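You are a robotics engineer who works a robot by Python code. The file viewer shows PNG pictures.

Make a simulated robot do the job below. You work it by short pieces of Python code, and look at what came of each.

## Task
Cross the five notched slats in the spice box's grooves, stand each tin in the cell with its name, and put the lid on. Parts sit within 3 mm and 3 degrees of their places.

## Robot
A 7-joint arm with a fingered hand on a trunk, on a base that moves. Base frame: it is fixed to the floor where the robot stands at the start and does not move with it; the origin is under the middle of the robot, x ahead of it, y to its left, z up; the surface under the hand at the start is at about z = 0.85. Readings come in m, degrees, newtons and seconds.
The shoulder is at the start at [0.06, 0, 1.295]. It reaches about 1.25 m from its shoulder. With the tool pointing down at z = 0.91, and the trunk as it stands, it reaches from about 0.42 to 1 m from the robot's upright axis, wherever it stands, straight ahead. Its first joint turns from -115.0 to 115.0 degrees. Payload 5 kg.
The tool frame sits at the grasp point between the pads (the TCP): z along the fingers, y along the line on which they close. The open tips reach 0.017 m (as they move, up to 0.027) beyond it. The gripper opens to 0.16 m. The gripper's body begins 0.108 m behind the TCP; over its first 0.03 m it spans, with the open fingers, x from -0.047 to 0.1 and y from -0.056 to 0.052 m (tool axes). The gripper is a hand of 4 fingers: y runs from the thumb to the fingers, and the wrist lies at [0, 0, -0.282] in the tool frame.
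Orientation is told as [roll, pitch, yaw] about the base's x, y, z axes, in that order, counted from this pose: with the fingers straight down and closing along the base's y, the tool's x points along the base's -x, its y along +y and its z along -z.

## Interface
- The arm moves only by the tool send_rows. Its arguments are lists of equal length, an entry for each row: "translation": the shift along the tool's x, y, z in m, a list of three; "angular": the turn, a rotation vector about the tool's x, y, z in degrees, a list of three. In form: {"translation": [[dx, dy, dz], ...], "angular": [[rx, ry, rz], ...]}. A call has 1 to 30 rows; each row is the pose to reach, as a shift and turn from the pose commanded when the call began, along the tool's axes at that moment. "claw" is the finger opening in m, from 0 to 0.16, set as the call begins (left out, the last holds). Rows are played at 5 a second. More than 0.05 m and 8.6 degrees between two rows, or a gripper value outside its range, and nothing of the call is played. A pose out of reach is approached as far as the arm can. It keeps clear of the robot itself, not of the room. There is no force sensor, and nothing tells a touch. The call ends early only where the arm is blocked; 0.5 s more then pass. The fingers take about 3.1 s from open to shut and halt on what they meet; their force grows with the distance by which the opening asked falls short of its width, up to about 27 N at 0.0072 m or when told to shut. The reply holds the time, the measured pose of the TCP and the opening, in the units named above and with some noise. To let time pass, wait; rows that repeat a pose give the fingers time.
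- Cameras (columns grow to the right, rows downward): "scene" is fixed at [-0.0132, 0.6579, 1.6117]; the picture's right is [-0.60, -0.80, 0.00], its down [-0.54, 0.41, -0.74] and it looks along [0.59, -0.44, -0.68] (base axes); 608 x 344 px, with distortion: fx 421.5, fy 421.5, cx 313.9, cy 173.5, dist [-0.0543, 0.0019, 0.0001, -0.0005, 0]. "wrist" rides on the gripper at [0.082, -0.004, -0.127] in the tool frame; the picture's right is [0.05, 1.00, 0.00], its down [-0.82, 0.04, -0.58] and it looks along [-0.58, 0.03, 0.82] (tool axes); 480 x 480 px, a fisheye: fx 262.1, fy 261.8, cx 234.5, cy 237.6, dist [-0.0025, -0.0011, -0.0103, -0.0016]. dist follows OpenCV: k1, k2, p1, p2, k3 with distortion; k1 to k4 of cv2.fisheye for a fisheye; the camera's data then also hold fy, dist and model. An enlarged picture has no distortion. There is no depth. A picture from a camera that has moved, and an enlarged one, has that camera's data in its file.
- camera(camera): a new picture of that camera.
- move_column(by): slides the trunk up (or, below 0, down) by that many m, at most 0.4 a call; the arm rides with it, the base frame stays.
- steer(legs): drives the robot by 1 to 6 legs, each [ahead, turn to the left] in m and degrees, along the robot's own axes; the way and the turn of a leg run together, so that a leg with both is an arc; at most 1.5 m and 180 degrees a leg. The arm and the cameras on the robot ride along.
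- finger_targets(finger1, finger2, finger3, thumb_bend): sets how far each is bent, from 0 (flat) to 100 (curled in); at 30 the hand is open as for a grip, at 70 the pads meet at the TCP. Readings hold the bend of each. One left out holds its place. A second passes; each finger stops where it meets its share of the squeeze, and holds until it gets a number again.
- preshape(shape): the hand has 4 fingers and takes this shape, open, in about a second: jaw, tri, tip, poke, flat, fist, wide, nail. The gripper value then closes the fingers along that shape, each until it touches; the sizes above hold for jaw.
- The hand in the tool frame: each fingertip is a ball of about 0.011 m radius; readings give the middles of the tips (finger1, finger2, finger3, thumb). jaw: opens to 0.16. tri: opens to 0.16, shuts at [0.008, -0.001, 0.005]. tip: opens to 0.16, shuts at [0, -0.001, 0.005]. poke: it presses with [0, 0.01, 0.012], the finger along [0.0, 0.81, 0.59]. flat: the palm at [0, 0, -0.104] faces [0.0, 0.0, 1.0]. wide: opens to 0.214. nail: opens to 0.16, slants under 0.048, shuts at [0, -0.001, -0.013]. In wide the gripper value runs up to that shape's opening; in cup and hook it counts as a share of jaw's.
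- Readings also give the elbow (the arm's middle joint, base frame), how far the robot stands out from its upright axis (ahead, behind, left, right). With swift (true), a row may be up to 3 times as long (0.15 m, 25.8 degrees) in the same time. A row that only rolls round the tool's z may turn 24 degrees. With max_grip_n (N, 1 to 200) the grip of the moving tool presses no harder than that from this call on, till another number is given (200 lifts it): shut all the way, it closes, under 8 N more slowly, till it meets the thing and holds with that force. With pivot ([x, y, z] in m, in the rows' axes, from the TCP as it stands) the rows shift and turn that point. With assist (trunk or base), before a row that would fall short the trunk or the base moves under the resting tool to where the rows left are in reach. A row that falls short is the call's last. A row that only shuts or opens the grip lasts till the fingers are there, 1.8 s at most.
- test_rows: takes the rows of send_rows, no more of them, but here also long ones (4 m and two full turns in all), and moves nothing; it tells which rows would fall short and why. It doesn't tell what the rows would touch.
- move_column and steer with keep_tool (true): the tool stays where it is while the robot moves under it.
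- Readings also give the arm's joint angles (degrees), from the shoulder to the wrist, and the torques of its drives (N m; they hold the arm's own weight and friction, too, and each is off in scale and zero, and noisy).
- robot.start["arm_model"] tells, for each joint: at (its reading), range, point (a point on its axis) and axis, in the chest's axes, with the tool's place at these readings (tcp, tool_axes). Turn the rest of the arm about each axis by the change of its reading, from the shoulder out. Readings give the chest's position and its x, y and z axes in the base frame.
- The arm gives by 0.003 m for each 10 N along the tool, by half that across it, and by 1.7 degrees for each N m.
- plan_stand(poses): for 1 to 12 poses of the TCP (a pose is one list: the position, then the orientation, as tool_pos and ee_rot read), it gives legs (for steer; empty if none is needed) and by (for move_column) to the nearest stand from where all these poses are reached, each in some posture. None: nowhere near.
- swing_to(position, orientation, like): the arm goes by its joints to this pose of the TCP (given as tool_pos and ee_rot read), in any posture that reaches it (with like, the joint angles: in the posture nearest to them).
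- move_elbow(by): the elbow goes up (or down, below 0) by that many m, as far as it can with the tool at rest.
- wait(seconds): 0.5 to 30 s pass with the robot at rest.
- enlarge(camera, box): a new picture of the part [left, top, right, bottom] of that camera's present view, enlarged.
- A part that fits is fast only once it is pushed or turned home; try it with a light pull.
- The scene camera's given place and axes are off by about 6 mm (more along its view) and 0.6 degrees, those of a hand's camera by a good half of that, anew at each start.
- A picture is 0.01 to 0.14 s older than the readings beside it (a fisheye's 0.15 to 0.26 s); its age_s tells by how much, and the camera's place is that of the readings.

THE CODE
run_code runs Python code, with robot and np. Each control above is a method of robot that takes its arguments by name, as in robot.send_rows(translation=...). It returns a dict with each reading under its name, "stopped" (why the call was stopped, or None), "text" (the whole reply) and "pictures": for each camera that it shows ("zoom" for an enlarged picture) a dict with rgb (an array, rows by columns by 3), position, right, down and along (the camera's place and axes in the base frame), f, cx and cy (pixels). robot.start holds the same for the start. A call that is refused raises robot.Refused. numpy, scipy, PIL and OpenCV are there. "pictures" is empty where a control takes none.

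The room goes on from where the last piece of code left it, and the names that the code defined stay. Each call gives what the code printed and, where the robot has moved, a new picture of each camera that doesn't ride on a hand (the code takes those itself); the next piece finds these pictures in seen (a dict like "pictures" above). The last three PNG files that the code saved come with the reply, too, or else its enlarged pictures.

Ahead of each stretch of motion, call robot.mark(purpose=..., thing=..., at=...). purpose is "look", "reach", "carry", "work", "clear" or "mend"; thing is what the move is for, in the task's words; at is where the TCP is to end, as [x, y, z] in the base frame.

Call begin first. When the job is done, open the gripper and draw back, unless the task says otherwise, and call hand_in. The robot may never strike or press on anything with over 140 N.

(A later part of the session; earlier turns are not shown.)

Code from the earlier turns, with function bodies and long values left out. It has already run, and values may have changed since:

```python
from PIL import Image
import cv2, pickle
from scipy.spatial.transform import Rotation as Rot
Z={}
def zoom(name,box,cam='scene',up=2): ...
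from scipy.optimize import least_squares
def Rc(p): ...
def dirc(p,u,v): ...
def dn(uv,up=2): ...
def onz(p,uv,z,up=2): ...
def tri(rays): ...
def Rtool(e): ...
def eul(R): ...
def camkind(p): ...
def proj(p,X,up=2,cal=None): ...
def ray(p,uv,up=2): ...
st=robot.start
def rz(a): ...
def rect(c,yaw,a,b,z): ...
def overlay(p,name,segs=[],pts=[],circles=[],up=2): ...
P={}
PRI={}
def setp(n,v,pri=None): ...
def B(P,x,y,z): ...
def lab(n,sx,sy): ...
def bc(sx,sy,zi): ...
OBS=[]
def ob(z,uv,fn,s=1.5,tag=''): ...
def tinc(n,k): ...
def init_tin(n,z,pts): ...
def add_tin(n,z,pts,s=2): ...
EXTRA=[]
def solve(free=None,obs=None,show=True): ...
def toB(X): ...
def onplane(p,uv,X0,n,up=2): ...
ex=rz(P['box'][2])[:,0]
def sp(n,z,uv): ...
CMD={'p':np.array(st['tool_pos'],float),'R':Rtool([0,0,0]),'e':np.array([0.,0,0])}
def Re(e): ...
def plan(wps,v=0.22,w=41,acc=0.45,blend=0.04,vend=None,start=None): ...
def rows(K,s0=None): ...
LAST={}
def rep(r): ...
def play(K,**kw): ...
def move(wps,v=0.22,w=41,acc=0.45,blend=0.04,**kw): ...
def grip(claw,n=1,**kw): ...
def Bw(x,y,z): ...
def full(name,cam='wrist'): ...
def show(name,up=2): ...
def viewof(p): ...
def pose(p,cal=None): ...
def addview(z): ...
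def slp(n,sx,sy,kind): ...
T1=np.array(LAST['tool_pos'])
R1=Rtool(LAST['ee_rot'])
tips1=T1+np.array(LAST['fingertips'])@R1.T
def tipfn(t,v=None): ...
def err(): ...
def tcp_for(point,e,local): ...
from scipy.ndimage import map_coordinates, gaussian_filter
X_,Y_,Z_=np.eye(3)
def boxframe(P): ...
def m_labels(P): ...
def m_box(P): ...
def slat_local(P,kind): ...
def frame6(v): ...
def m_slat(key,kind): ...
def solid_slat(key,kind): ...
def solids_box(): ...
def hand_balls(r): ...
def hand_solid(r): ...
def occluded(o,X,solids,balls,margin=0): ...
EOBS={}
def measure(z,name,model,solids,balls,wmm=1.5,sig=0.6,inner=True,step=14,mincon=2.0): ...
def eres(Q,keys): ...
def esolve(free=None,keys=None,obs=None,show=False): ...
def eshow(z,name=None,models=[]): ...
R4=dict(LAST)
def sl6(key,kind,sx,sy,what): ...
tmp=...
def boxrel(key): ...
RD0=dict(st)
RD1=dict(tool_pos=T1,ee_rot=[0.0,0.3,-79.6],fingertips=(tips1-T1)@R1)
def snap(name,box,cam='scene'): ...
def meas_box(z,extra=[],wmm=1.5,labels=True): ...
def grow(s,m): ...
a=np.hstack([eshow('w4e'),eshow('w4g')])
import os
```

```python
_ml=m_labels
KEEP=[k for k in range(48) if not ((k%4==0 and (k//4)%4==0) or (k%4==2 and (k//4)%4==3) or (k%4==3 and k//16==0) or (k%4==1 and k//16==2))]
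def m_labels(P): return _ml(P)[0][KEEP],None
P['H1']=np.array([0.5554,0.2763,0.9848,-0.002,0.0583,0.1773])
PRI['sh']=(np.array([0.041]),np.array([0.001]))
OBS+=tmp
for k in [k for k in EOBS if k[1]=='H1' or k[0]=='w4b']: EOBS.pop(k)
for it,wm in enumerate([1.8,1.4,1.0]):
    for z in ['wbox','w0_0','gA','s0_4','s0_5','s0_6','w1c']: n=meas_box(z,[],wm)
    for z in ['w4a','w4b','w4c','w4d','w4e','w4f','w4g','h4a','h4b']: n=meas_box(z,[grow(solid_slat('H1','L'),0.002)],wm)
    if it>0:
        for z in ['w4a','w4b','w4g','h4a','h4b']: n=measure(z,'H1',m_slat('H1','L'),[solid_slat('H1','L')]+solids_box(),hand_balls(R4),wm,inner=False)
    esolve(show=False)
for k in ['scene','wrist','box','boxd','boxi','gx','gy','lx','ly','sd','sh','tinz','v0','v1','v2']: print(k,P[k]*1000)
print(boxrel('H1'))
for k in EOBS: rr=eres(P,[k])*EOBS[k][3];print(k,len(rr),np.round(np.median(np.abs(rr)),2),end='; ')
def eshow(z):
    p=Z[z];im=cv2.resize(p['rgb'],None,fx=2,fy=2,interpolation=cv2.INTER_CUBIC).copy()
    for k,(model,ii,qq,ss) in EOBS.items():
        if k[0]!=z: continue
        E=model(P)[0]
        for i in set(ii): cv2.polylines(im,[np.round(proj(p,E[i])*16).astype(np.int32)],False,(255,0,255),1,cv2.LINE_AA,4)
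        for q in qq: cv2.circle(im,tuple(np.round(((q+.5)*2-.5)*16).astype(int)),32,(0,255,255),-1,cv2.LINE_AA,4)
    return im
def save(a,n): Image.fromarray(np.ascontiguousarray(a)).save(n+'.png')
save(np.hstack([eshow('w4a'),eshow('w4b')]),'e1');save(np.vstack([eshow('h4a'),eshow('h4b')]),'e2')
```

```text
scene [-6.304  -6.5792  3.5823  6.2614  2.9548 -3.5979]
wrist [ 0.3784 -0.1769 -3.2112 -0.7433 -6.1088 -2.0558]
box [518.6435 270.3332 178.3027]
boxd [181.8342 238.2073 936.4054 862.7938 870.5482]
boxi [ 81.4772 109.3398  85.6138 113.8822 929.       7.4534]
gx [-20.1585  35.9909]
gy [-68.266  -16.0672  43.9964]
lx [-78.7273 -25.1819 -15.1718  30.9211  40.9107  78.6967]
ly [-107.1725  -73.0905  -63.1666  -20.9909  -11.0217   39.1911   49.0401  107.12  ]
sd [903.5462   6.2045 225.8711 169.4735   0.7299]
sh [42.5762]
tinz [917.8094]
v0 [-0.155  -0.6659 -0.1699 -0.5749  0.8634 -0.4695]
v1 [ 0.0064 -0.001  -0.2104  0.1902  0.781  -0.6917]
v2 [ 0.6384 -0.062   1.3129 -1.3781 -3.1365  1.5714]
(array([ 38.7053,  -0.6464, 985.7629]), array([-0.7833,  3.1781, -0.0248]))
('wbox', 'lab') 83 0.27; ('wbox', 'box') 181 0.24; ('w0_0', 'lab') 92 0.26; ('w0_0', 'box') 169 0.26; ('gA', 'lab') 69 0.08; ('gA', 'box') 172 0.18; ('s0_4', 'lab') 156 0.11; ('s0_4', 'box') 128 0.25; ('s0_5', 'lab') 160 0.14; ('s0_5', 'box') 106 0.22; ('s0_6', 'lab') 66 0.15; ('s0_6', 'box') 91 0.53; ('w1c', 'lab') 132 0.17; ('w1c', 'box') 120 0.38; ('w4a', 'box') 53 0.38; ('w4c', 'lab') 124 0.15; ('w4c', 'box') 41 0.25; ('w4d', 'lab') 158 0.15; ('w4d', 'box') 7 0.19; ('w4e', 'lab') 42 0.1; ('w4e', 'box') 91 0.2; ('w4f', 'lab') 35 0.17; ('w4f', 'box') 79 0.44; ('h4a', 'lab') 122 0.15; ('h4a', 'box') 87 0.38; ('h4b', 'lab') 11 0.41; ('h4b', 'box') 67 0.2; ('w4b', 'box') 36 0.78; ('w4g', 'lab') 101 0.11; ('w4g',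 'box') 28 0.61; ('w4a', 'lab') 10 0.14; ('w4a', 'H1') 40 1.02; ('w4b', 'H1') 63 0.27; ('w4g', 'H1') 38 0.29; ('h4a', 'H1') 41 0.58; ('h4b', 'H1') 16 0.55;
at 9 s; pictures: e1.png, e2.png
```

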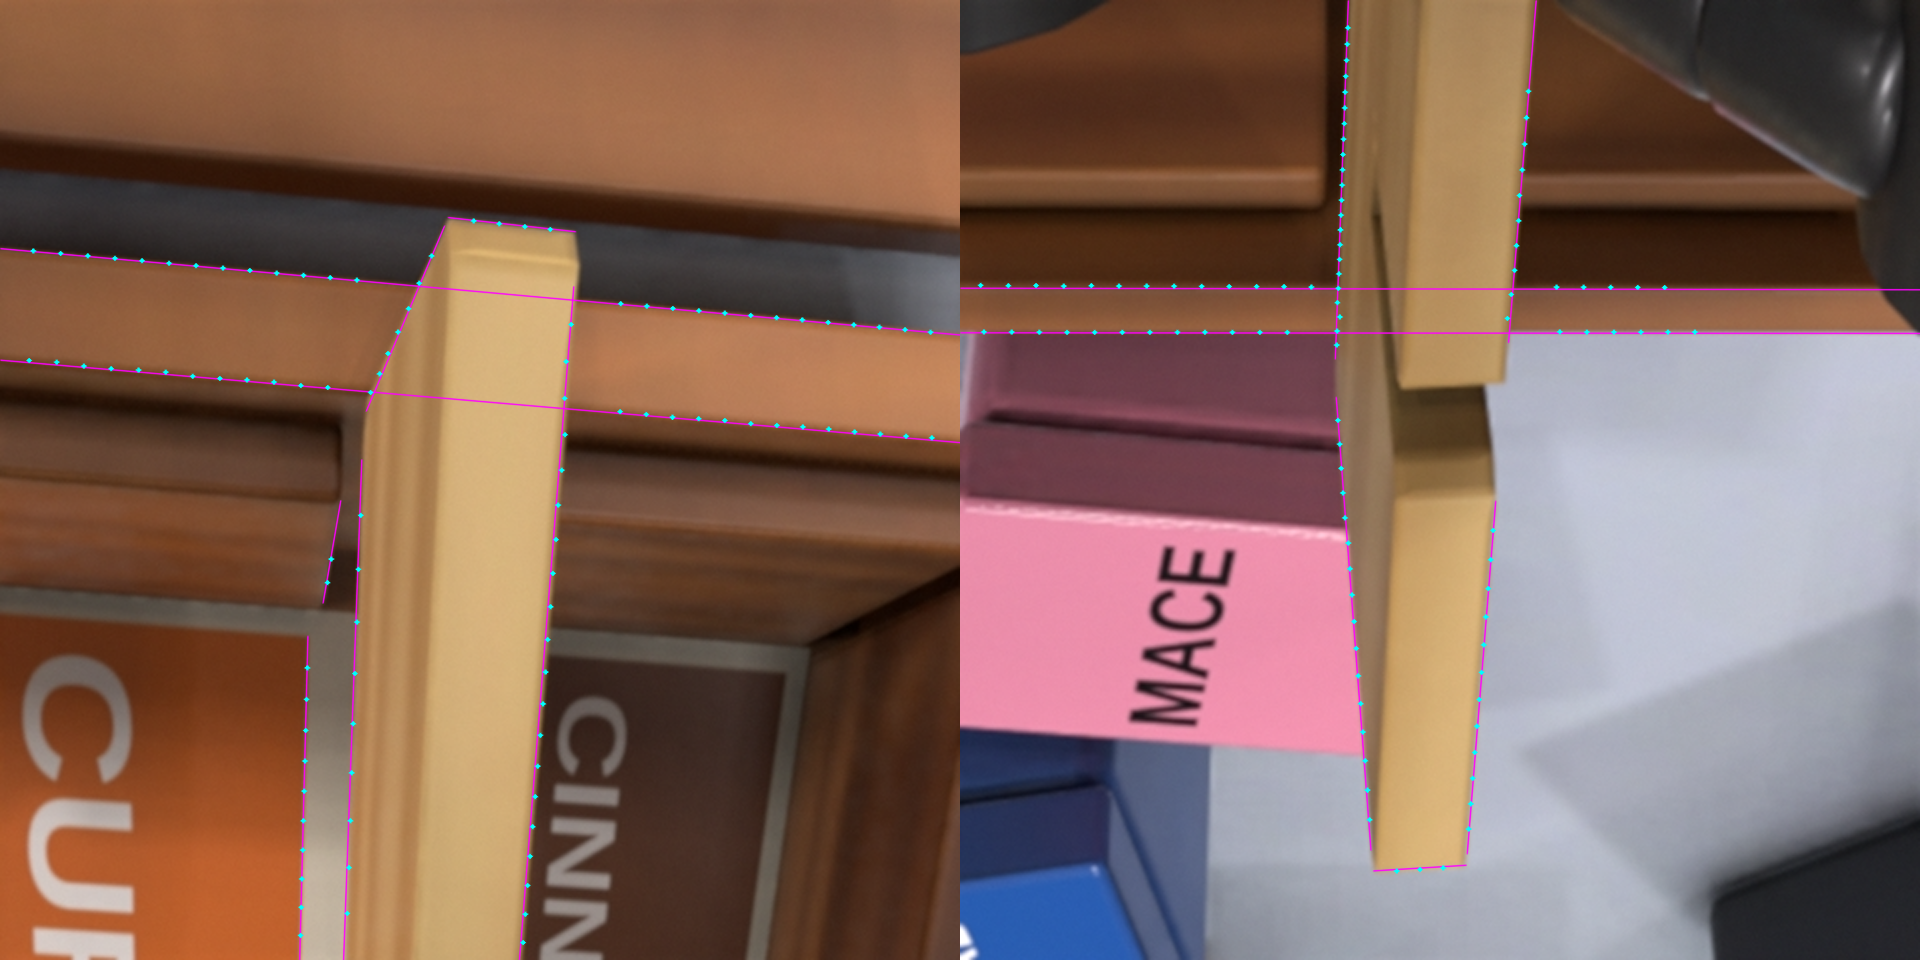

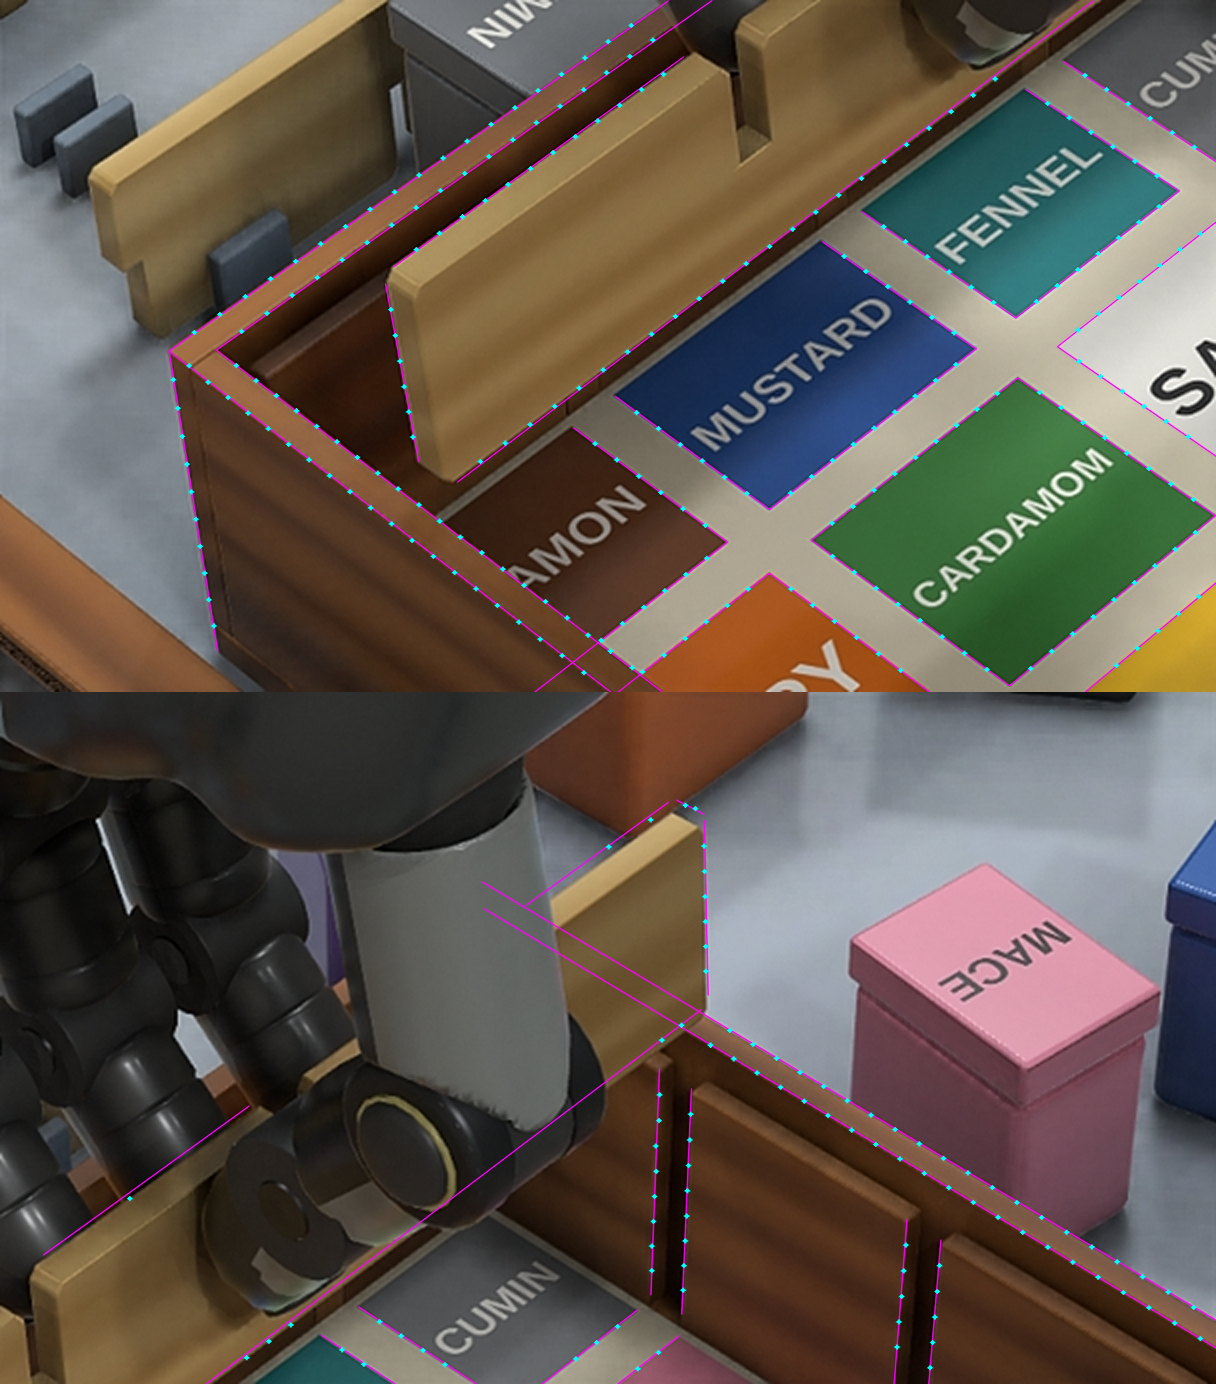

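```python
import time
print(Z['w4a']['age_s'],Z['h4a']['age_s'],Z['w4a']['position'])
time.sleep(0.5)
p=snap('w5a',[205,12,285,80],'wrist');print(p['age_s'],p['position'],p['along'],Z['w4a']['along'])
snap('w5b',[195,275,265,345],'wrist');snap('h5a',[238,185,310,235]);snap('h5b',[290,145,360,195])
for a,b in [('w4a','w5a'),('w4b','w5b'),('h4a','h5a'),('h4b','h5b')]:
    A=Z[a]['rgb'].astype(float).mean(2);Bb=Z[b]['rgb'].astype(float).mean(2)
    print(a,np.abs(A-Bb).mean(),cv2.phaseCorrelate(A,Bb))
save(np.clip(128+3*(np.hstack([Z['w4a']['rgb'],Z['w4b']['rgb']]).astype(int)-np.hstack([Z['w5a']['rgb'],Z['w5b']['rgb']])),0,255).astype(np.uint8),'d1')
save(np.clip(128+3*(np.hstack([Z['h4a']['rgb'],Z['h4b']['rgb']]).astype(int)-np.hstack([Z['h5a']['rgb'],Z['h5b']['rgb']])),0,255).astype(np.uint8),'d2')
```

```text
0.221 0.08 [0.5304 0.3569 1.1077]
0.221 [0.5304 0.3569 1.1077] [ 0.1726 -0.5552 -0.8136] [ 0.1726 -0.5552 -0.8136]
w4a 9.155341435185187 ((-0.004782305149518606, 0.0036772401655866815), 1.07252306450126)
w4b 7.410107060185186 ((-0.0012329156963915011, -0.023450721440411826), 1.0571570230862486)
h4a 0.7584882998681675 ((0.4978466154626062, 0.005067555617699782), 0.9793119061742148)
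h4b 0.7571921585031944 ((0.49797876864636237, -0.0022827709773309834), 0.9736934903113009)
at 9 s; pictures: d1.png, d2.png
```

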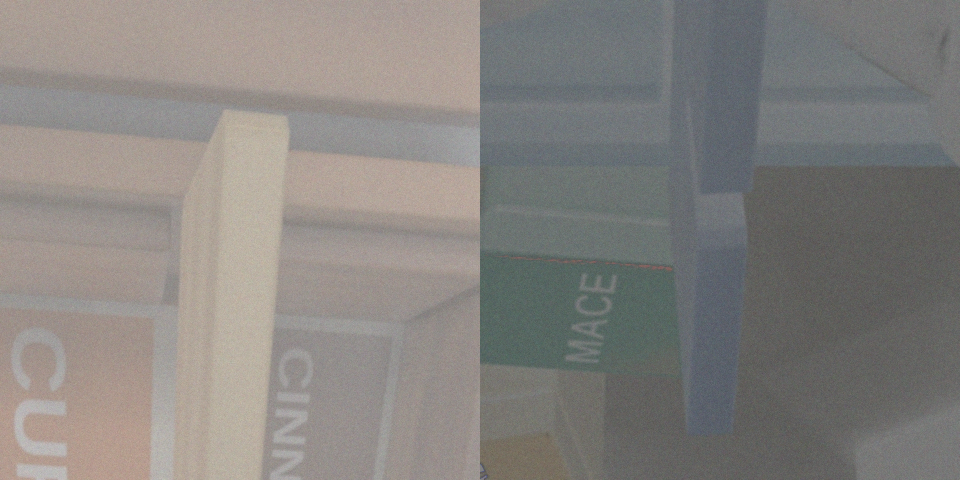

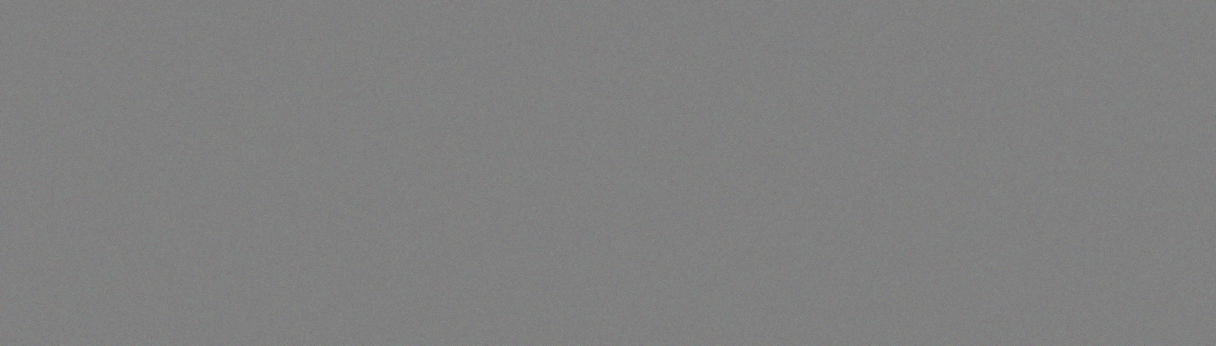

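```python
r=robot.wait(seconds=0.5);rep(r)
R5=dict(LAST)
BX={'a':[205,12,285,80],'b':[195,275,265,345],'c':[100,45,235,180],'d':[105,120,240,245],'e':[50,30,180,140],'f':[240,28,330,170],'g':[205,100,275,260]}
for k,b in BX.items(): snap('w5'+k,b,'wrist')
snap('h5a',[238,185,310,235]);snap('h5b',[290,145,360,195])
for k in [k for k in EOBS if k[1]=='H1' or k[0][:2]=='w4']: EOBS.pop(k)
OBS[:]=[o for o in OBS if not any(o is t for t in tmp)]
PRI['v1']=(np.zeros(6),np.array([.001,.001,.0015]+[.002]*3))
print(addview('w5a'))
P['sd'][4]=0.0017;PRI['sd']=(np.array([0.9045,0.006,0.2245,0.169,0.0017]),np.array([1,0.0005,1,1,0.0001]))
P['H1']=np.array([0.5554,0.2763,0.9843,-0.002,0.0583,0.1773]);P['sh'][0]=0.041
for it,wm in enumerate([2.0,1.4,1.0]):
    for z in ['w5'+k for k in BX]+['h5a','h5b']: n=meas_box(z,[grow(solid_slat('H1','L'),0.002)],wm)
    for z in ['w5a','w5b','w5g','h5a','h5b']: n=measure(z,'H1',m_slat('H1','L'),[solid_slat('H1','L')]+solids_box(),hand_balls(R5),wm*0.8,inner=False)
    esolve(show=False)
for k in ['scene','wrist','box','boxd','boxi','gx','gy','sd','sh','tinz','v0','v1','v3']: print(k,P[k]*1000)
print(boxrel('H1'))
for k in EOBS:
    if '5' in k[0][:2]: rr=eres(P,[k])*EOBS[k][3];print(k,len(rr),np.round(np.median(np.abs(rr)),2),end='; ')
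save(np.hstack([eshow('w5a'),eshow('w5b')]),'e1');save(np.vstack([eshow('h5a'),eshow('h5b')]),'e2')
```

```text
t 9.0 stopped None pos [0.5558, 0.2763, 0.9818] err mm [ 0.6 -0.5 -0.2] rot err [ 0.2   0.06 -0.16] gap 0.0026
  bend [70.0, 70.0, 70.0, 69.0] tips [[29.9, 10.5, 5.7], [-0.7, 11.1, 5.5], [-30.1, 10.9, 5.1], [0.4, -13.5, 3.9]] q [-30.7, 36.7, -1.3, 120.1, -0.5, 20.6, 19.7] tq [0.48, -35.91, -0.09, -7.94, -0.21, 0.26, -0.05]
v3
scene [-5.0389 -5.9962  4.7088  6.8528  1.6797 -3.4119]
wrist [ 0.5559 -0.6833 -2.3142  0.1342 -6.0803 -2.5189]
box [518.6697 270.3352 178.6049]
boxd [181.7663 237.8603 936.5182 862.9326 870.7253]
boxi [ 81.3836 109.2518  85.6369 113.7083 929.       7.437 ]
gx [-20.1344  35.9769]
gy [-68.2088 -16.0861  43.8993]
sd [904.5353   6.0242 225.5686 169.406    1.6292]
sh [41.971]
tinz [917.8682]
v0 [-0.1072 -0.5506  0.481  -0.0001  0.136  -0.5015]
v1 [-0.089  -0.1552  0.7347 -0.2445  1.1784 -1.2326]
v3 [ 0.9528  0.0056 -0.5422 -0.1252 -0.2079  1.1063]
(array([ 38.875 ,  -0.767 , 984.4739]), array([-0.0527,  3.4488,  0.008 ]))
('w5a', 'lab') 10 0.32; ('w5a', 'box') 52 0.52; ('w5b', 'box') 34 0.56; ('w5c', 'lab') 124 0.12; ('w5c', 'box') 38 0.53; ('w5d', 'lab') 160 0.12; ('w5d', 'box') 6 0.12; ('w5e', 'lab') 43 0.11; ('w5e', 'box') 92 0.45; ('w5f', 'lab') 35 0.12; ('w5f', 'box') 80 0.32; ('w5g', 'lab') 102 0.1; ('w5g', 'box') 28 0.28; ('h5a', 'lab') 122 0.14; ('h5a', 'box') 87 0.26; ('h5b', 'lab') 11 0.38; ('h5b', 'box') 67 0.23; ('w5a', 'H1') 40 0.3; ('w5b', 'H1') 62 0.22; ('w5g', 'H1') 39 0.12; ('h5a', 'H1') 41 0.07; ('h5b', 'H1') 14 0.25;
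at 9 s; pictures: scene, e1.png, e2.png
```

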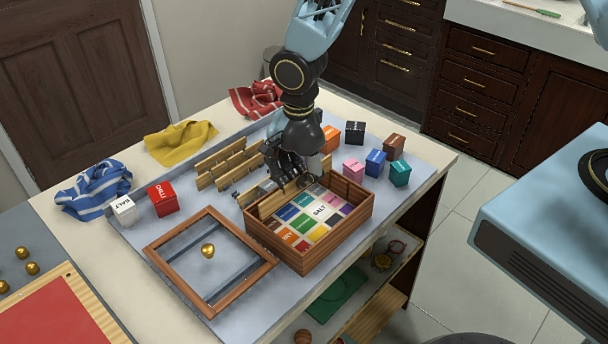

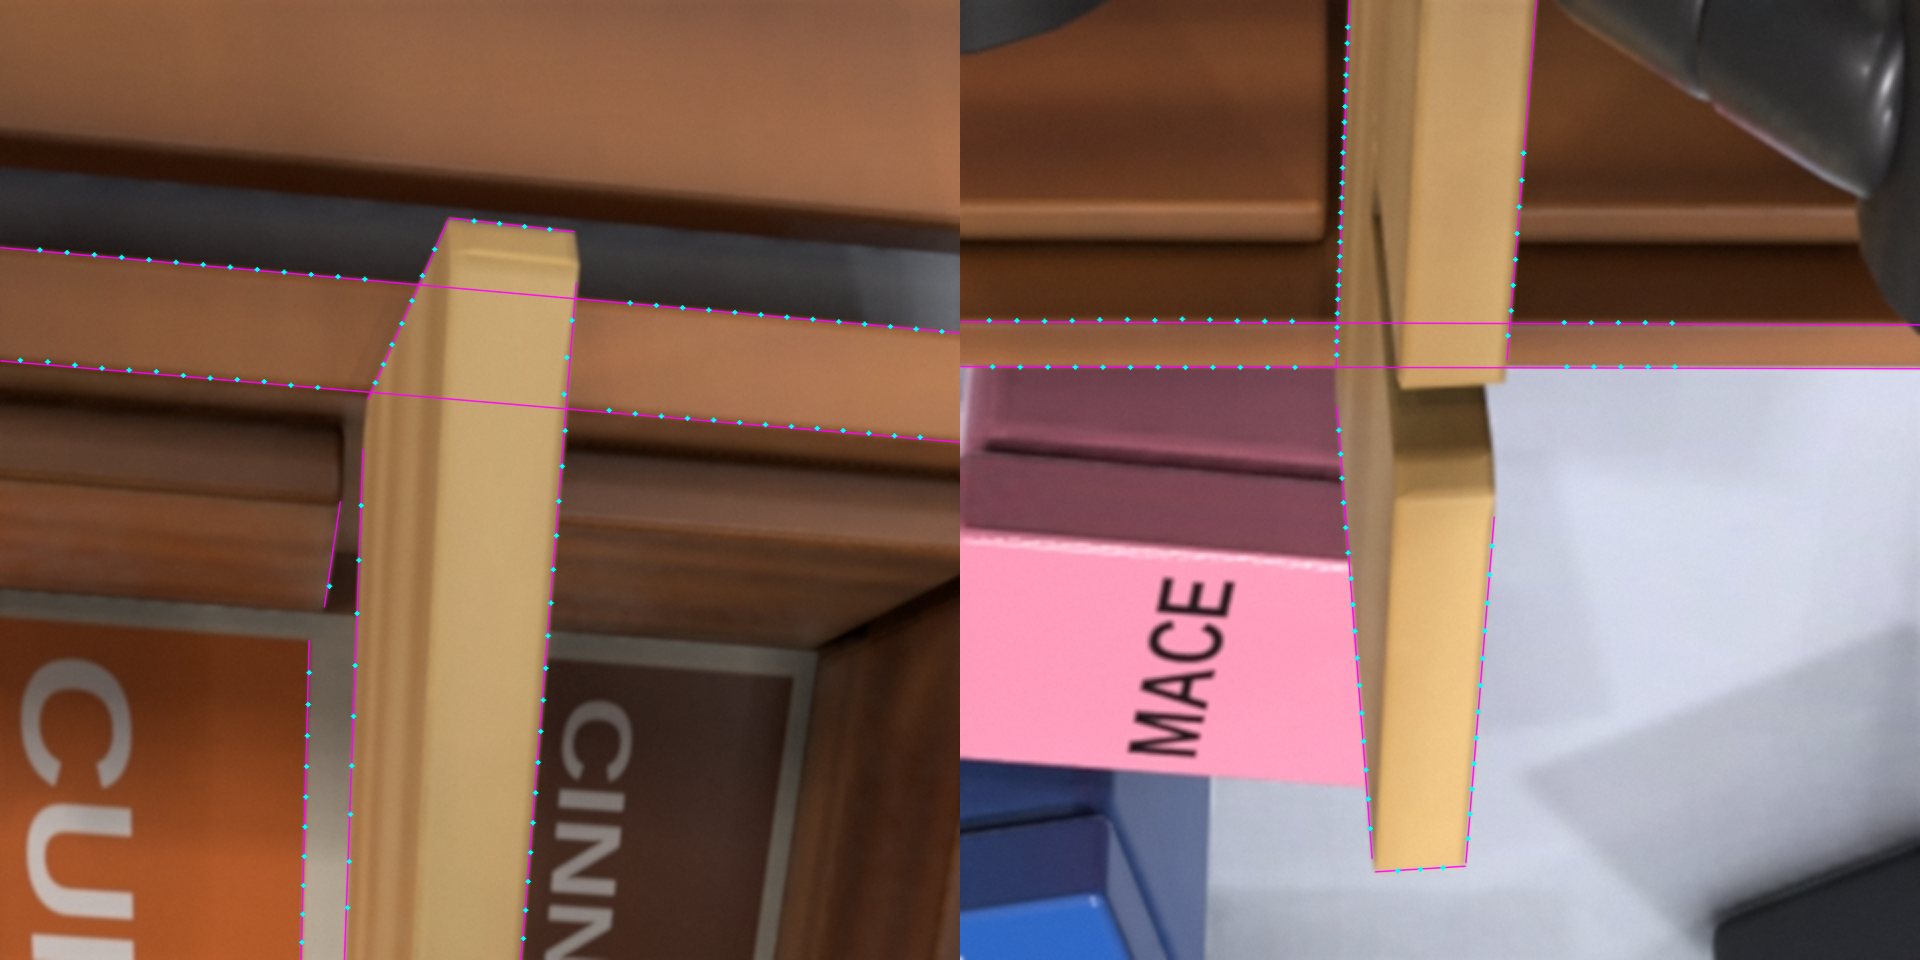

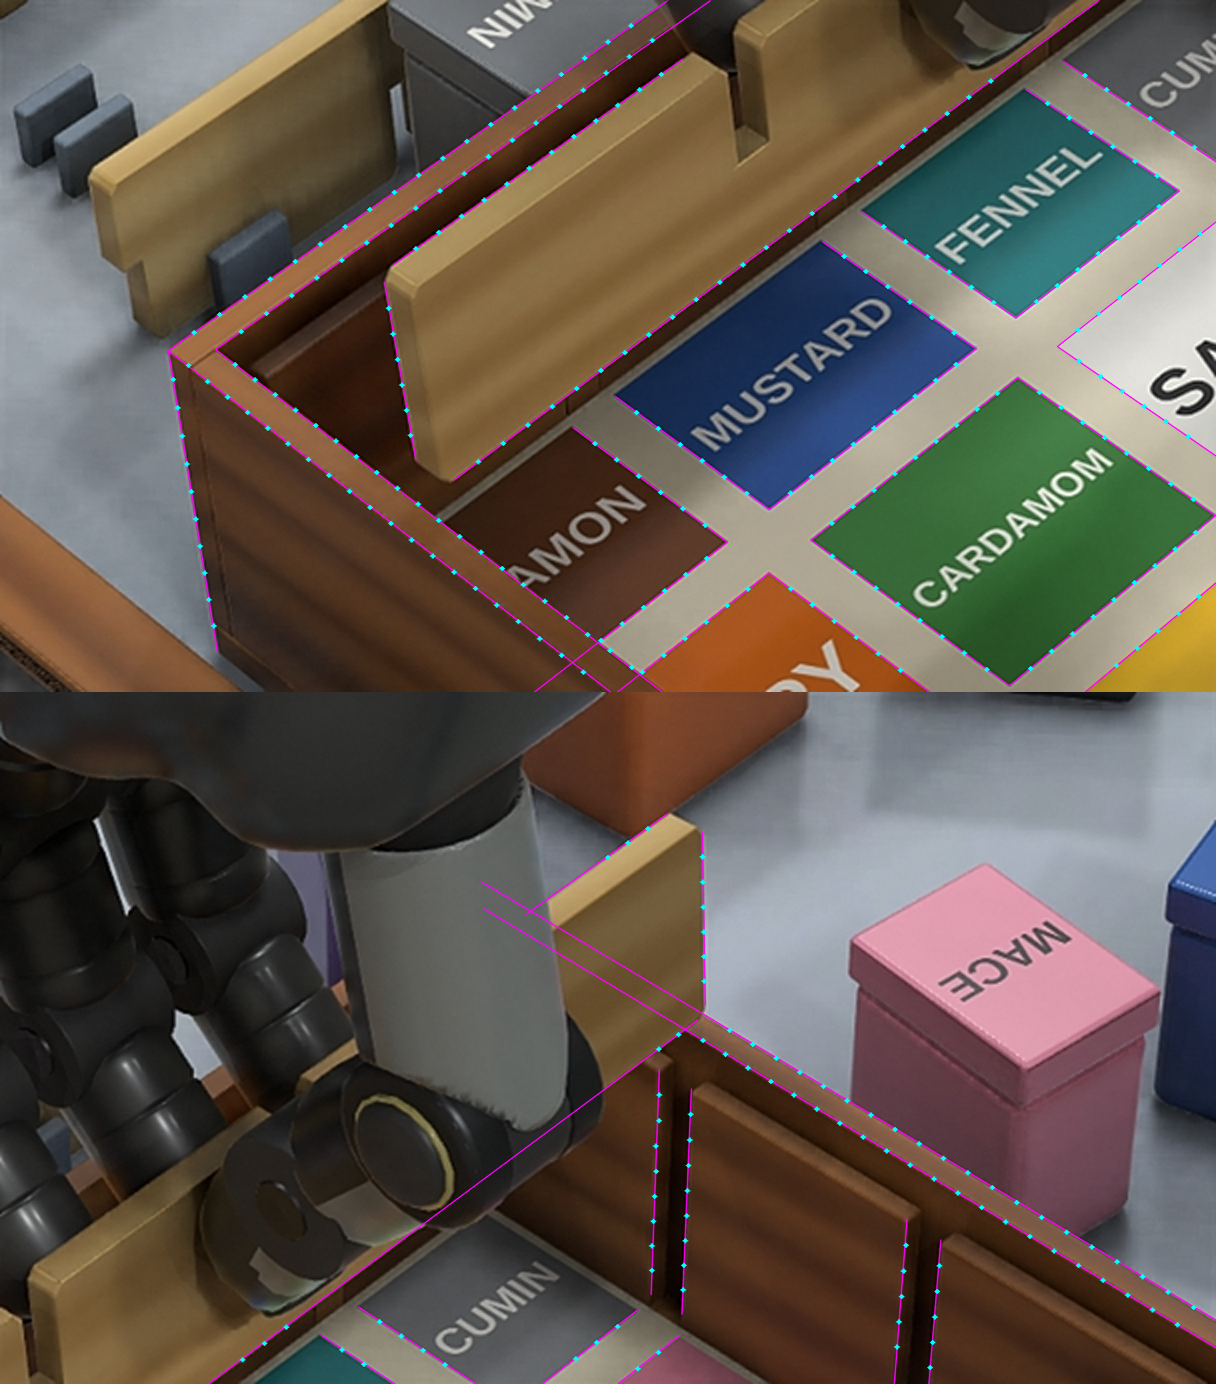

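```python
def e_of(R,yaw_near):
    # inverse of Re
    f=lambda e: Rot.from_matrix(Re(e).T@R).as_rotvec(degrees=True)
    y=eul(R)[2];y+=360*np.round((yaw_near-y)/360)
    return least_squares(f,[0,0,y]).x
def cmd_for(key,des,base=None):
    base=base or CMD
    R,t=frame6(P[key]);Rd,td=frame6(np.array(des));D=Rd@R.T
    return td+D@(base['p']-t),e_of(D@base['R'],base['e'][2])
def carry_pose(key,old,new):
    # the held part rides with the tool from readings old to readings new
    R,t=frame6(P[key]);Ra,Rb=Rtool(old['ee_rot']),Rtool(new['ee_rot']);D=Rb@Ra.T
    R=D@R;t=np.array(new['tool_pos'])+D@(t-np.array(old['tool_pos']))
    yaw=P[key][5]+np.arctan2(D[1,0],D[0,0])
    s=least_squares(lambda a:Rot.from_matrix(frame6(np.r_[t,a])[0].T@R).as_rotvec(),[0,0,yaw]).x
    return np.r_[t,s]
def smove(wps,v=0.22,w=41,acc=0.45,blend=0.04,settle=1,**kw):
    K=plan(wps,v,w,acc,blend);return play(np.vstack([K]+[K[-1:]]*settle),**kw)
def boxobs_only(): return [o for o in OBS if o[4] in('tip',)]
NV=[5]
def fit_slat(key,kind,boxes,sboxes,extra=lambda:[],wms=(2.0,1.3,0.9),showz=True,freebox=False):
    NV[0]+=1;n=NV[0];ws=[];hs=[]
    for i,b in enumerate(boxes): ws.append('w%d_%d'%(n,i));snap(ws[-1],b,'wrist')
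    for i,b in enumerate(sboxes): hs.append('h%d_%d'%(n,i));snap(hs[-1],b)
    v=addview(ws[0]);PRI[v]=(np.zeros(6),np.array([.0008]*3+[.0015]*3))
    for wm in wms:
        for z in ws+hs: meas_box(z,[grow(solid_slat(key,kind),0.002)]+extra(),wm)
        esolve([v]+(['box'] if freebox else []),[k for k in EOBS if k[0] in ws+hs and k[1]!=key],[])
    for wm in wms:
        for z in ws+hs: measure(z,key,m_slat(key,kind),[solid_slat(key,kind)]+solids_box()+extra(),hand_balls(LAST),wm,inner=False)
        esolve([key],[k for k in EOBS if k[0] in ws+hs and k[1]==key],[])
    print('view',P[v]*1000)
    for k in EOBS:
        if k[0] in ws+hs: rr=eres(P,[k])*EOBS[k][3];print(k,len(rr),np.round(np.median(np.abs(rr)),2),end='; ')
    print();print(key,boxrel(key))
    R,t=frame6(P[key]);L=P['sd'][2 if kind=='L' else 3]
    print('bottom ends',toB(np.array([t+R@[0,s*L/2,-P['sh'][0]] for s in(-1,1)]))*1000)
    if showz:
        save(np.hstack([eshow(z) for z in ws[:2]]),'e1')
        if hs: save(np.vstack([eshow(z) for z in hs[:2]]),'e2')
    return ws,hs
des=np.r_[Bw(36.0,0,973.5),0,0,P['box'][2]]
p1,e1=cmd_for('H1',des);print(p1,e1)
old=dict(LAST)
r=smove([(p1+[0,0,0.007],e1),(p1,e1)],v=0.03,w=8,blend=0.003)
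P['H2']=carry_pose('H1',old,LAST);print('pred',boxrel('H2'))
LB=[[205,12,285,80],[195,275,265,345],[100,45,235,180],[105,120,240,245],[240,28,330,170],[205,100,275,260]]
ws,hs=fit_slat('H2','L',LB,[[238,185,310,235],[290,145,360,195]])
```

```text
[0.5524 0.277  0.9709] [ -6.4488  -0.0969 -79.7733]
t 10.3 stopped None pos [0.5525, 0.277, 0.9705] err mm [ 0.1 -0.  -0.4] rot err [ 0.05 -0.08 -0.19] gap 0.0026
  bend [70.0, 70.0, 70.0, 69.0] tips [[29.9, 10.5, 5.7], [-0.7, 11.1, 5.5], [-30.1, 10.9, 5.1], [0.4, -13.5, 3.9]] q [-33.4, 37.1, -3.5, 122.6, -1.2, 14.3, 21.5] tq [0.63, -34.82, -0.2, -7.49, -0.25, 0.08, -0.05]
pred (array([ 35.5815,   0.5125, 973.2488]), array([-0.1429, -0.1514,  0.0131]))
view [ 1.6016  0.495   0.4605  1.3119 -0.1467  0.0863]
('w6_0', 'lab') 10 0.35; ('w6_0', 'box') 57 0.53; ('w6_1', 'box') 47 0.24; ('w6_2', 'lab') 115 0.1; ('w6_2', 'box') 19 0.62; ('w6_3', 'lab') 157 0.11; ('w6_4', 'lab') 34 0.1; ('w6_4', 'box') 86 0.36; ('w6_5', 'lab') 89 0.09; ('w6_5', 'box') 26 0.28; ('h6_0', 'lab') 111 0.14; ('h6_0', 'box') 86 0.15; ('h6_1', 'lab') 5 0.29; ('h6_1', 'box') 58 0.22; ('w6_0', 'H2') 40 0.33; ('w6_1', 'H2') 63 0.22; ('w6_2', 'H2') 23 0.11; ('w6_3', 'H2') 22 0.05; ('w6_4', 'H2') 53 0.26; ('w6_5', 'H2') 39 0.11; ('h6_0', 'H2') 40 0.12; ('h6_1', 'H2') 9 0.97; 
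H2 (array([ 36.2773,  -0.0795, 973.5337]), array([-0.219 , -0.2655, -0.0205]))
bottom ends [[  36.4303 -113.0234  931.9945]
 [  36.5132  112.5435  931.1324]]
at 10 s; pictures: scene, e1.png, e2.png
```

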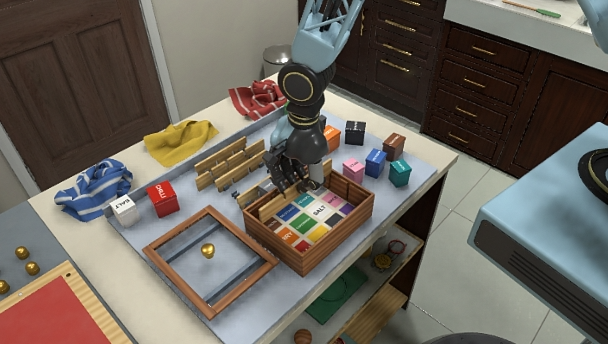

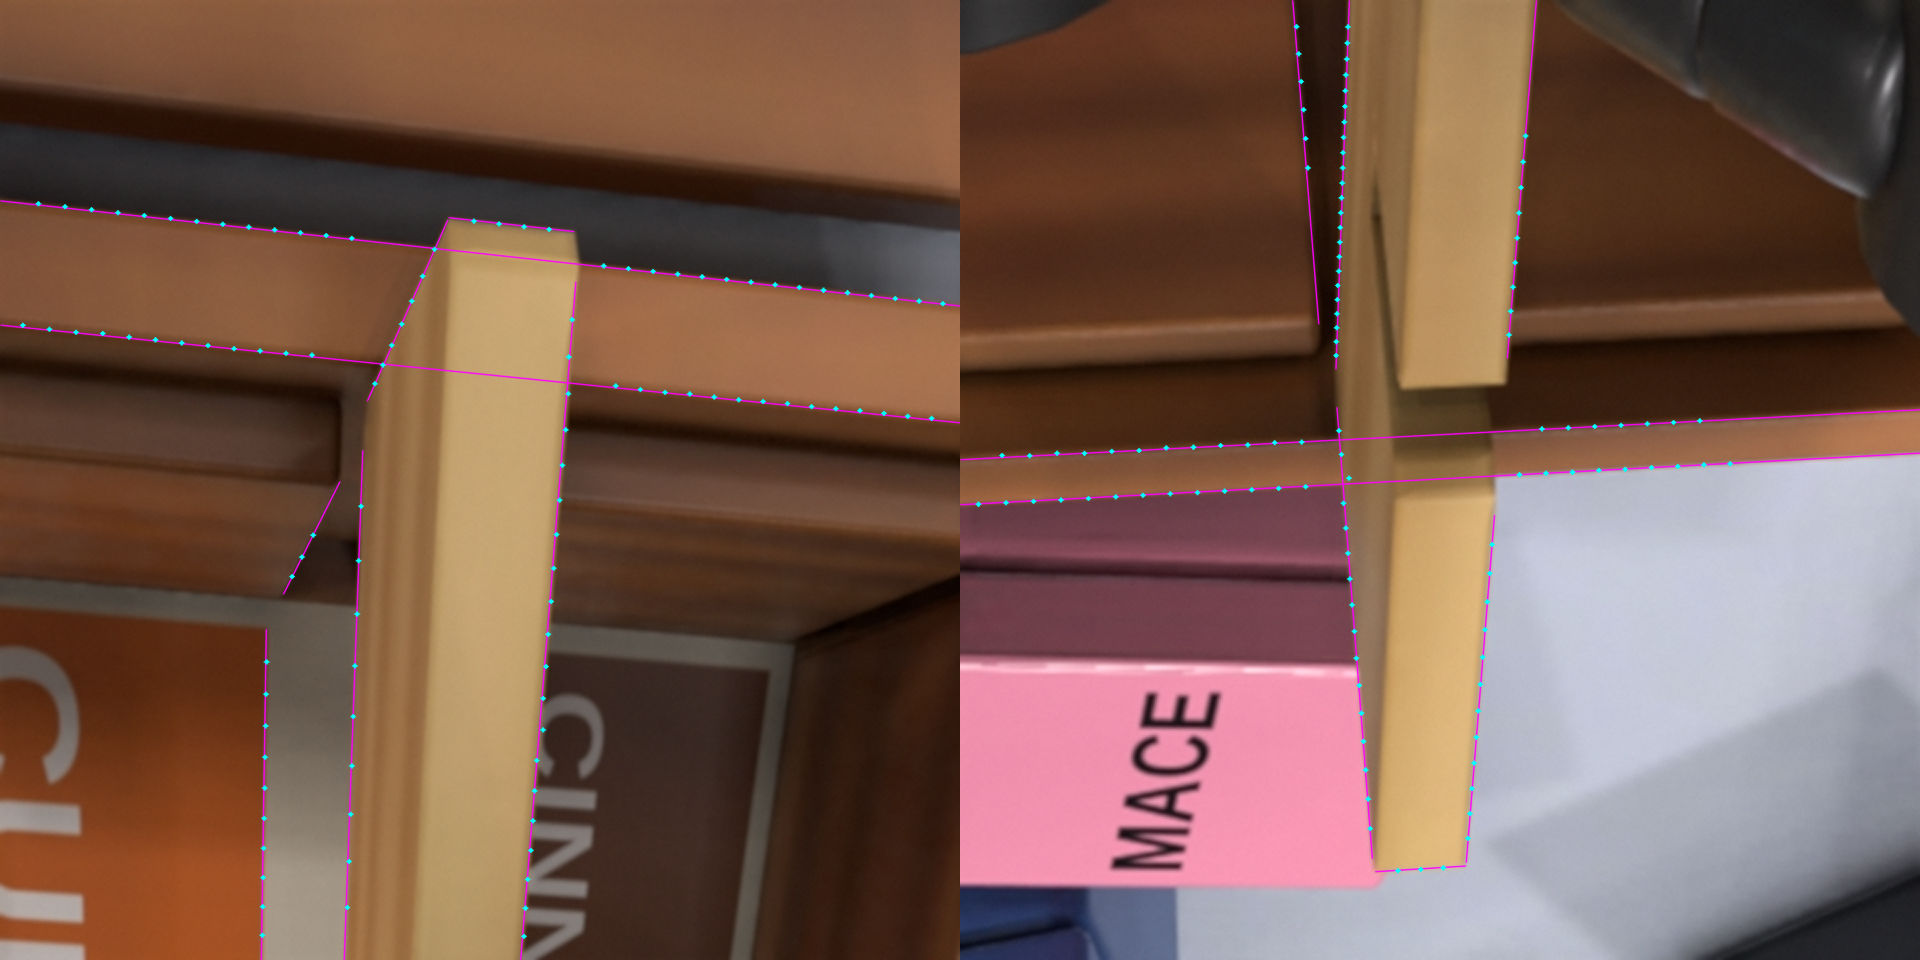

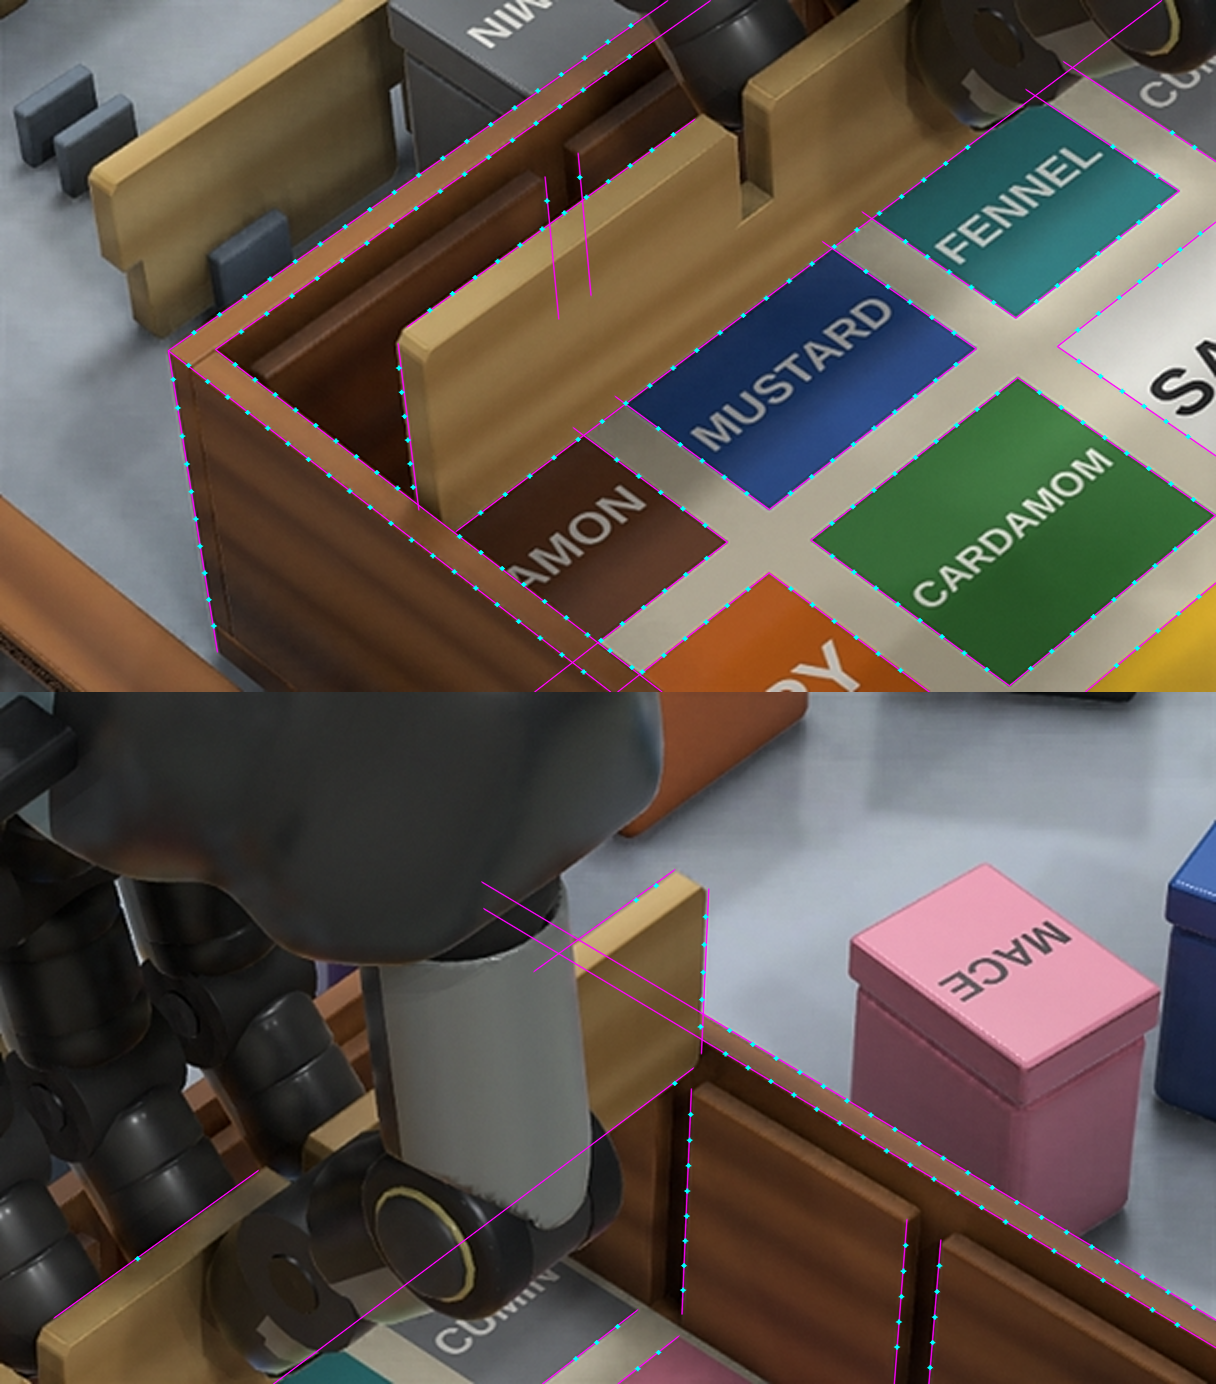

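```python
p1=CMD['p']-ex*0.0004;e1=CMD['e'].copy()
old=dict(LAST)
r=smove([(p1-[0,0,0.002],e1),(p1-[0,0,0.012],e1)],v=0.02,w=8,blend=0.001)
P['H3']=carry_pose('H2',old,LAST);print('pred',boxrel('H3'))
ws,hs=fit_slat('H3','L',LB,[[238,185,310,235],[290,145,360,195]])
```

```text
t 11.4 stopped None pos [0.5531, 0.2766, 0.9579] err mm [ 1.1 -0.4 -1. ] rot err [ 0.15 -0.08 -0.19] gap 0.0026
  bend [70.0, 70.0, 70.0, 69.0] tips [[29.9, 10.5, 5.7], [-0.7, 11.1, 5.5], [-30.1, 10.9, 5.1], [0.4, -13.5, 3.9]] q [-33.4, 38.4, -3.4, 122.6, -1.2, 13.1, 21.5] tq [1.24, -36.35, 0.5, -6.44, -0.19, 0.04, -0.07]
pred (array([ 36.802 ,  -0.5797, 960.9305]), array([-0.2193, -0.1655, -0.0207]))
view [ 0.8162  0.6557  1.5038  0.5257 -0.7395  1.3846]
('w7_0', 'lab') 10 0.43; ('w7_0', 'box') 60 0.35; ('w7_1', 'box') 64 0.34; ('w7_2', 'lab') 117 0.08; ('w7_2', 'box') 16 0.32; ('w7_3', 'lab') 156 0.09; ('w7_4', 'lab') 35 0.09; ('w7_4', 'box') 88 0.28; ('w7_5', 'lab') 87 0.1; ('w7_5', 'box') 18 0.16; ('h7_0', 'lab') 103 0.14; ('h7_0', 'box') 89 0.17; ('h7_1', 'lab') 2 0.14; ('h7_1', 'box') 58 0.21; ('w7_0', 'H3') 37 1.17; ('w7_1', 'H3') 63 0.18; ('w7_2', 'H3') 24 0.28; ('w7_3', 'H3') 23 0.21; ('w7_4', 'H3') 51 0.31; ('w7_5', 'H3') 37 0.27; ('h7_0', 'H3') 37 0.34; ('h7_1', 'H3') 9 0.61; 
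H3 (array([ 36.0541,  -0.1514, 961.6418]), array([-0.7058, -0.0558, -0.0951]))
bottom ends [[  35.9062 -113.4441  921.0634]
 [  36.282   112.1071  918.2848]]
at 11 s; pictures: scene, e1.png, e2.png
```

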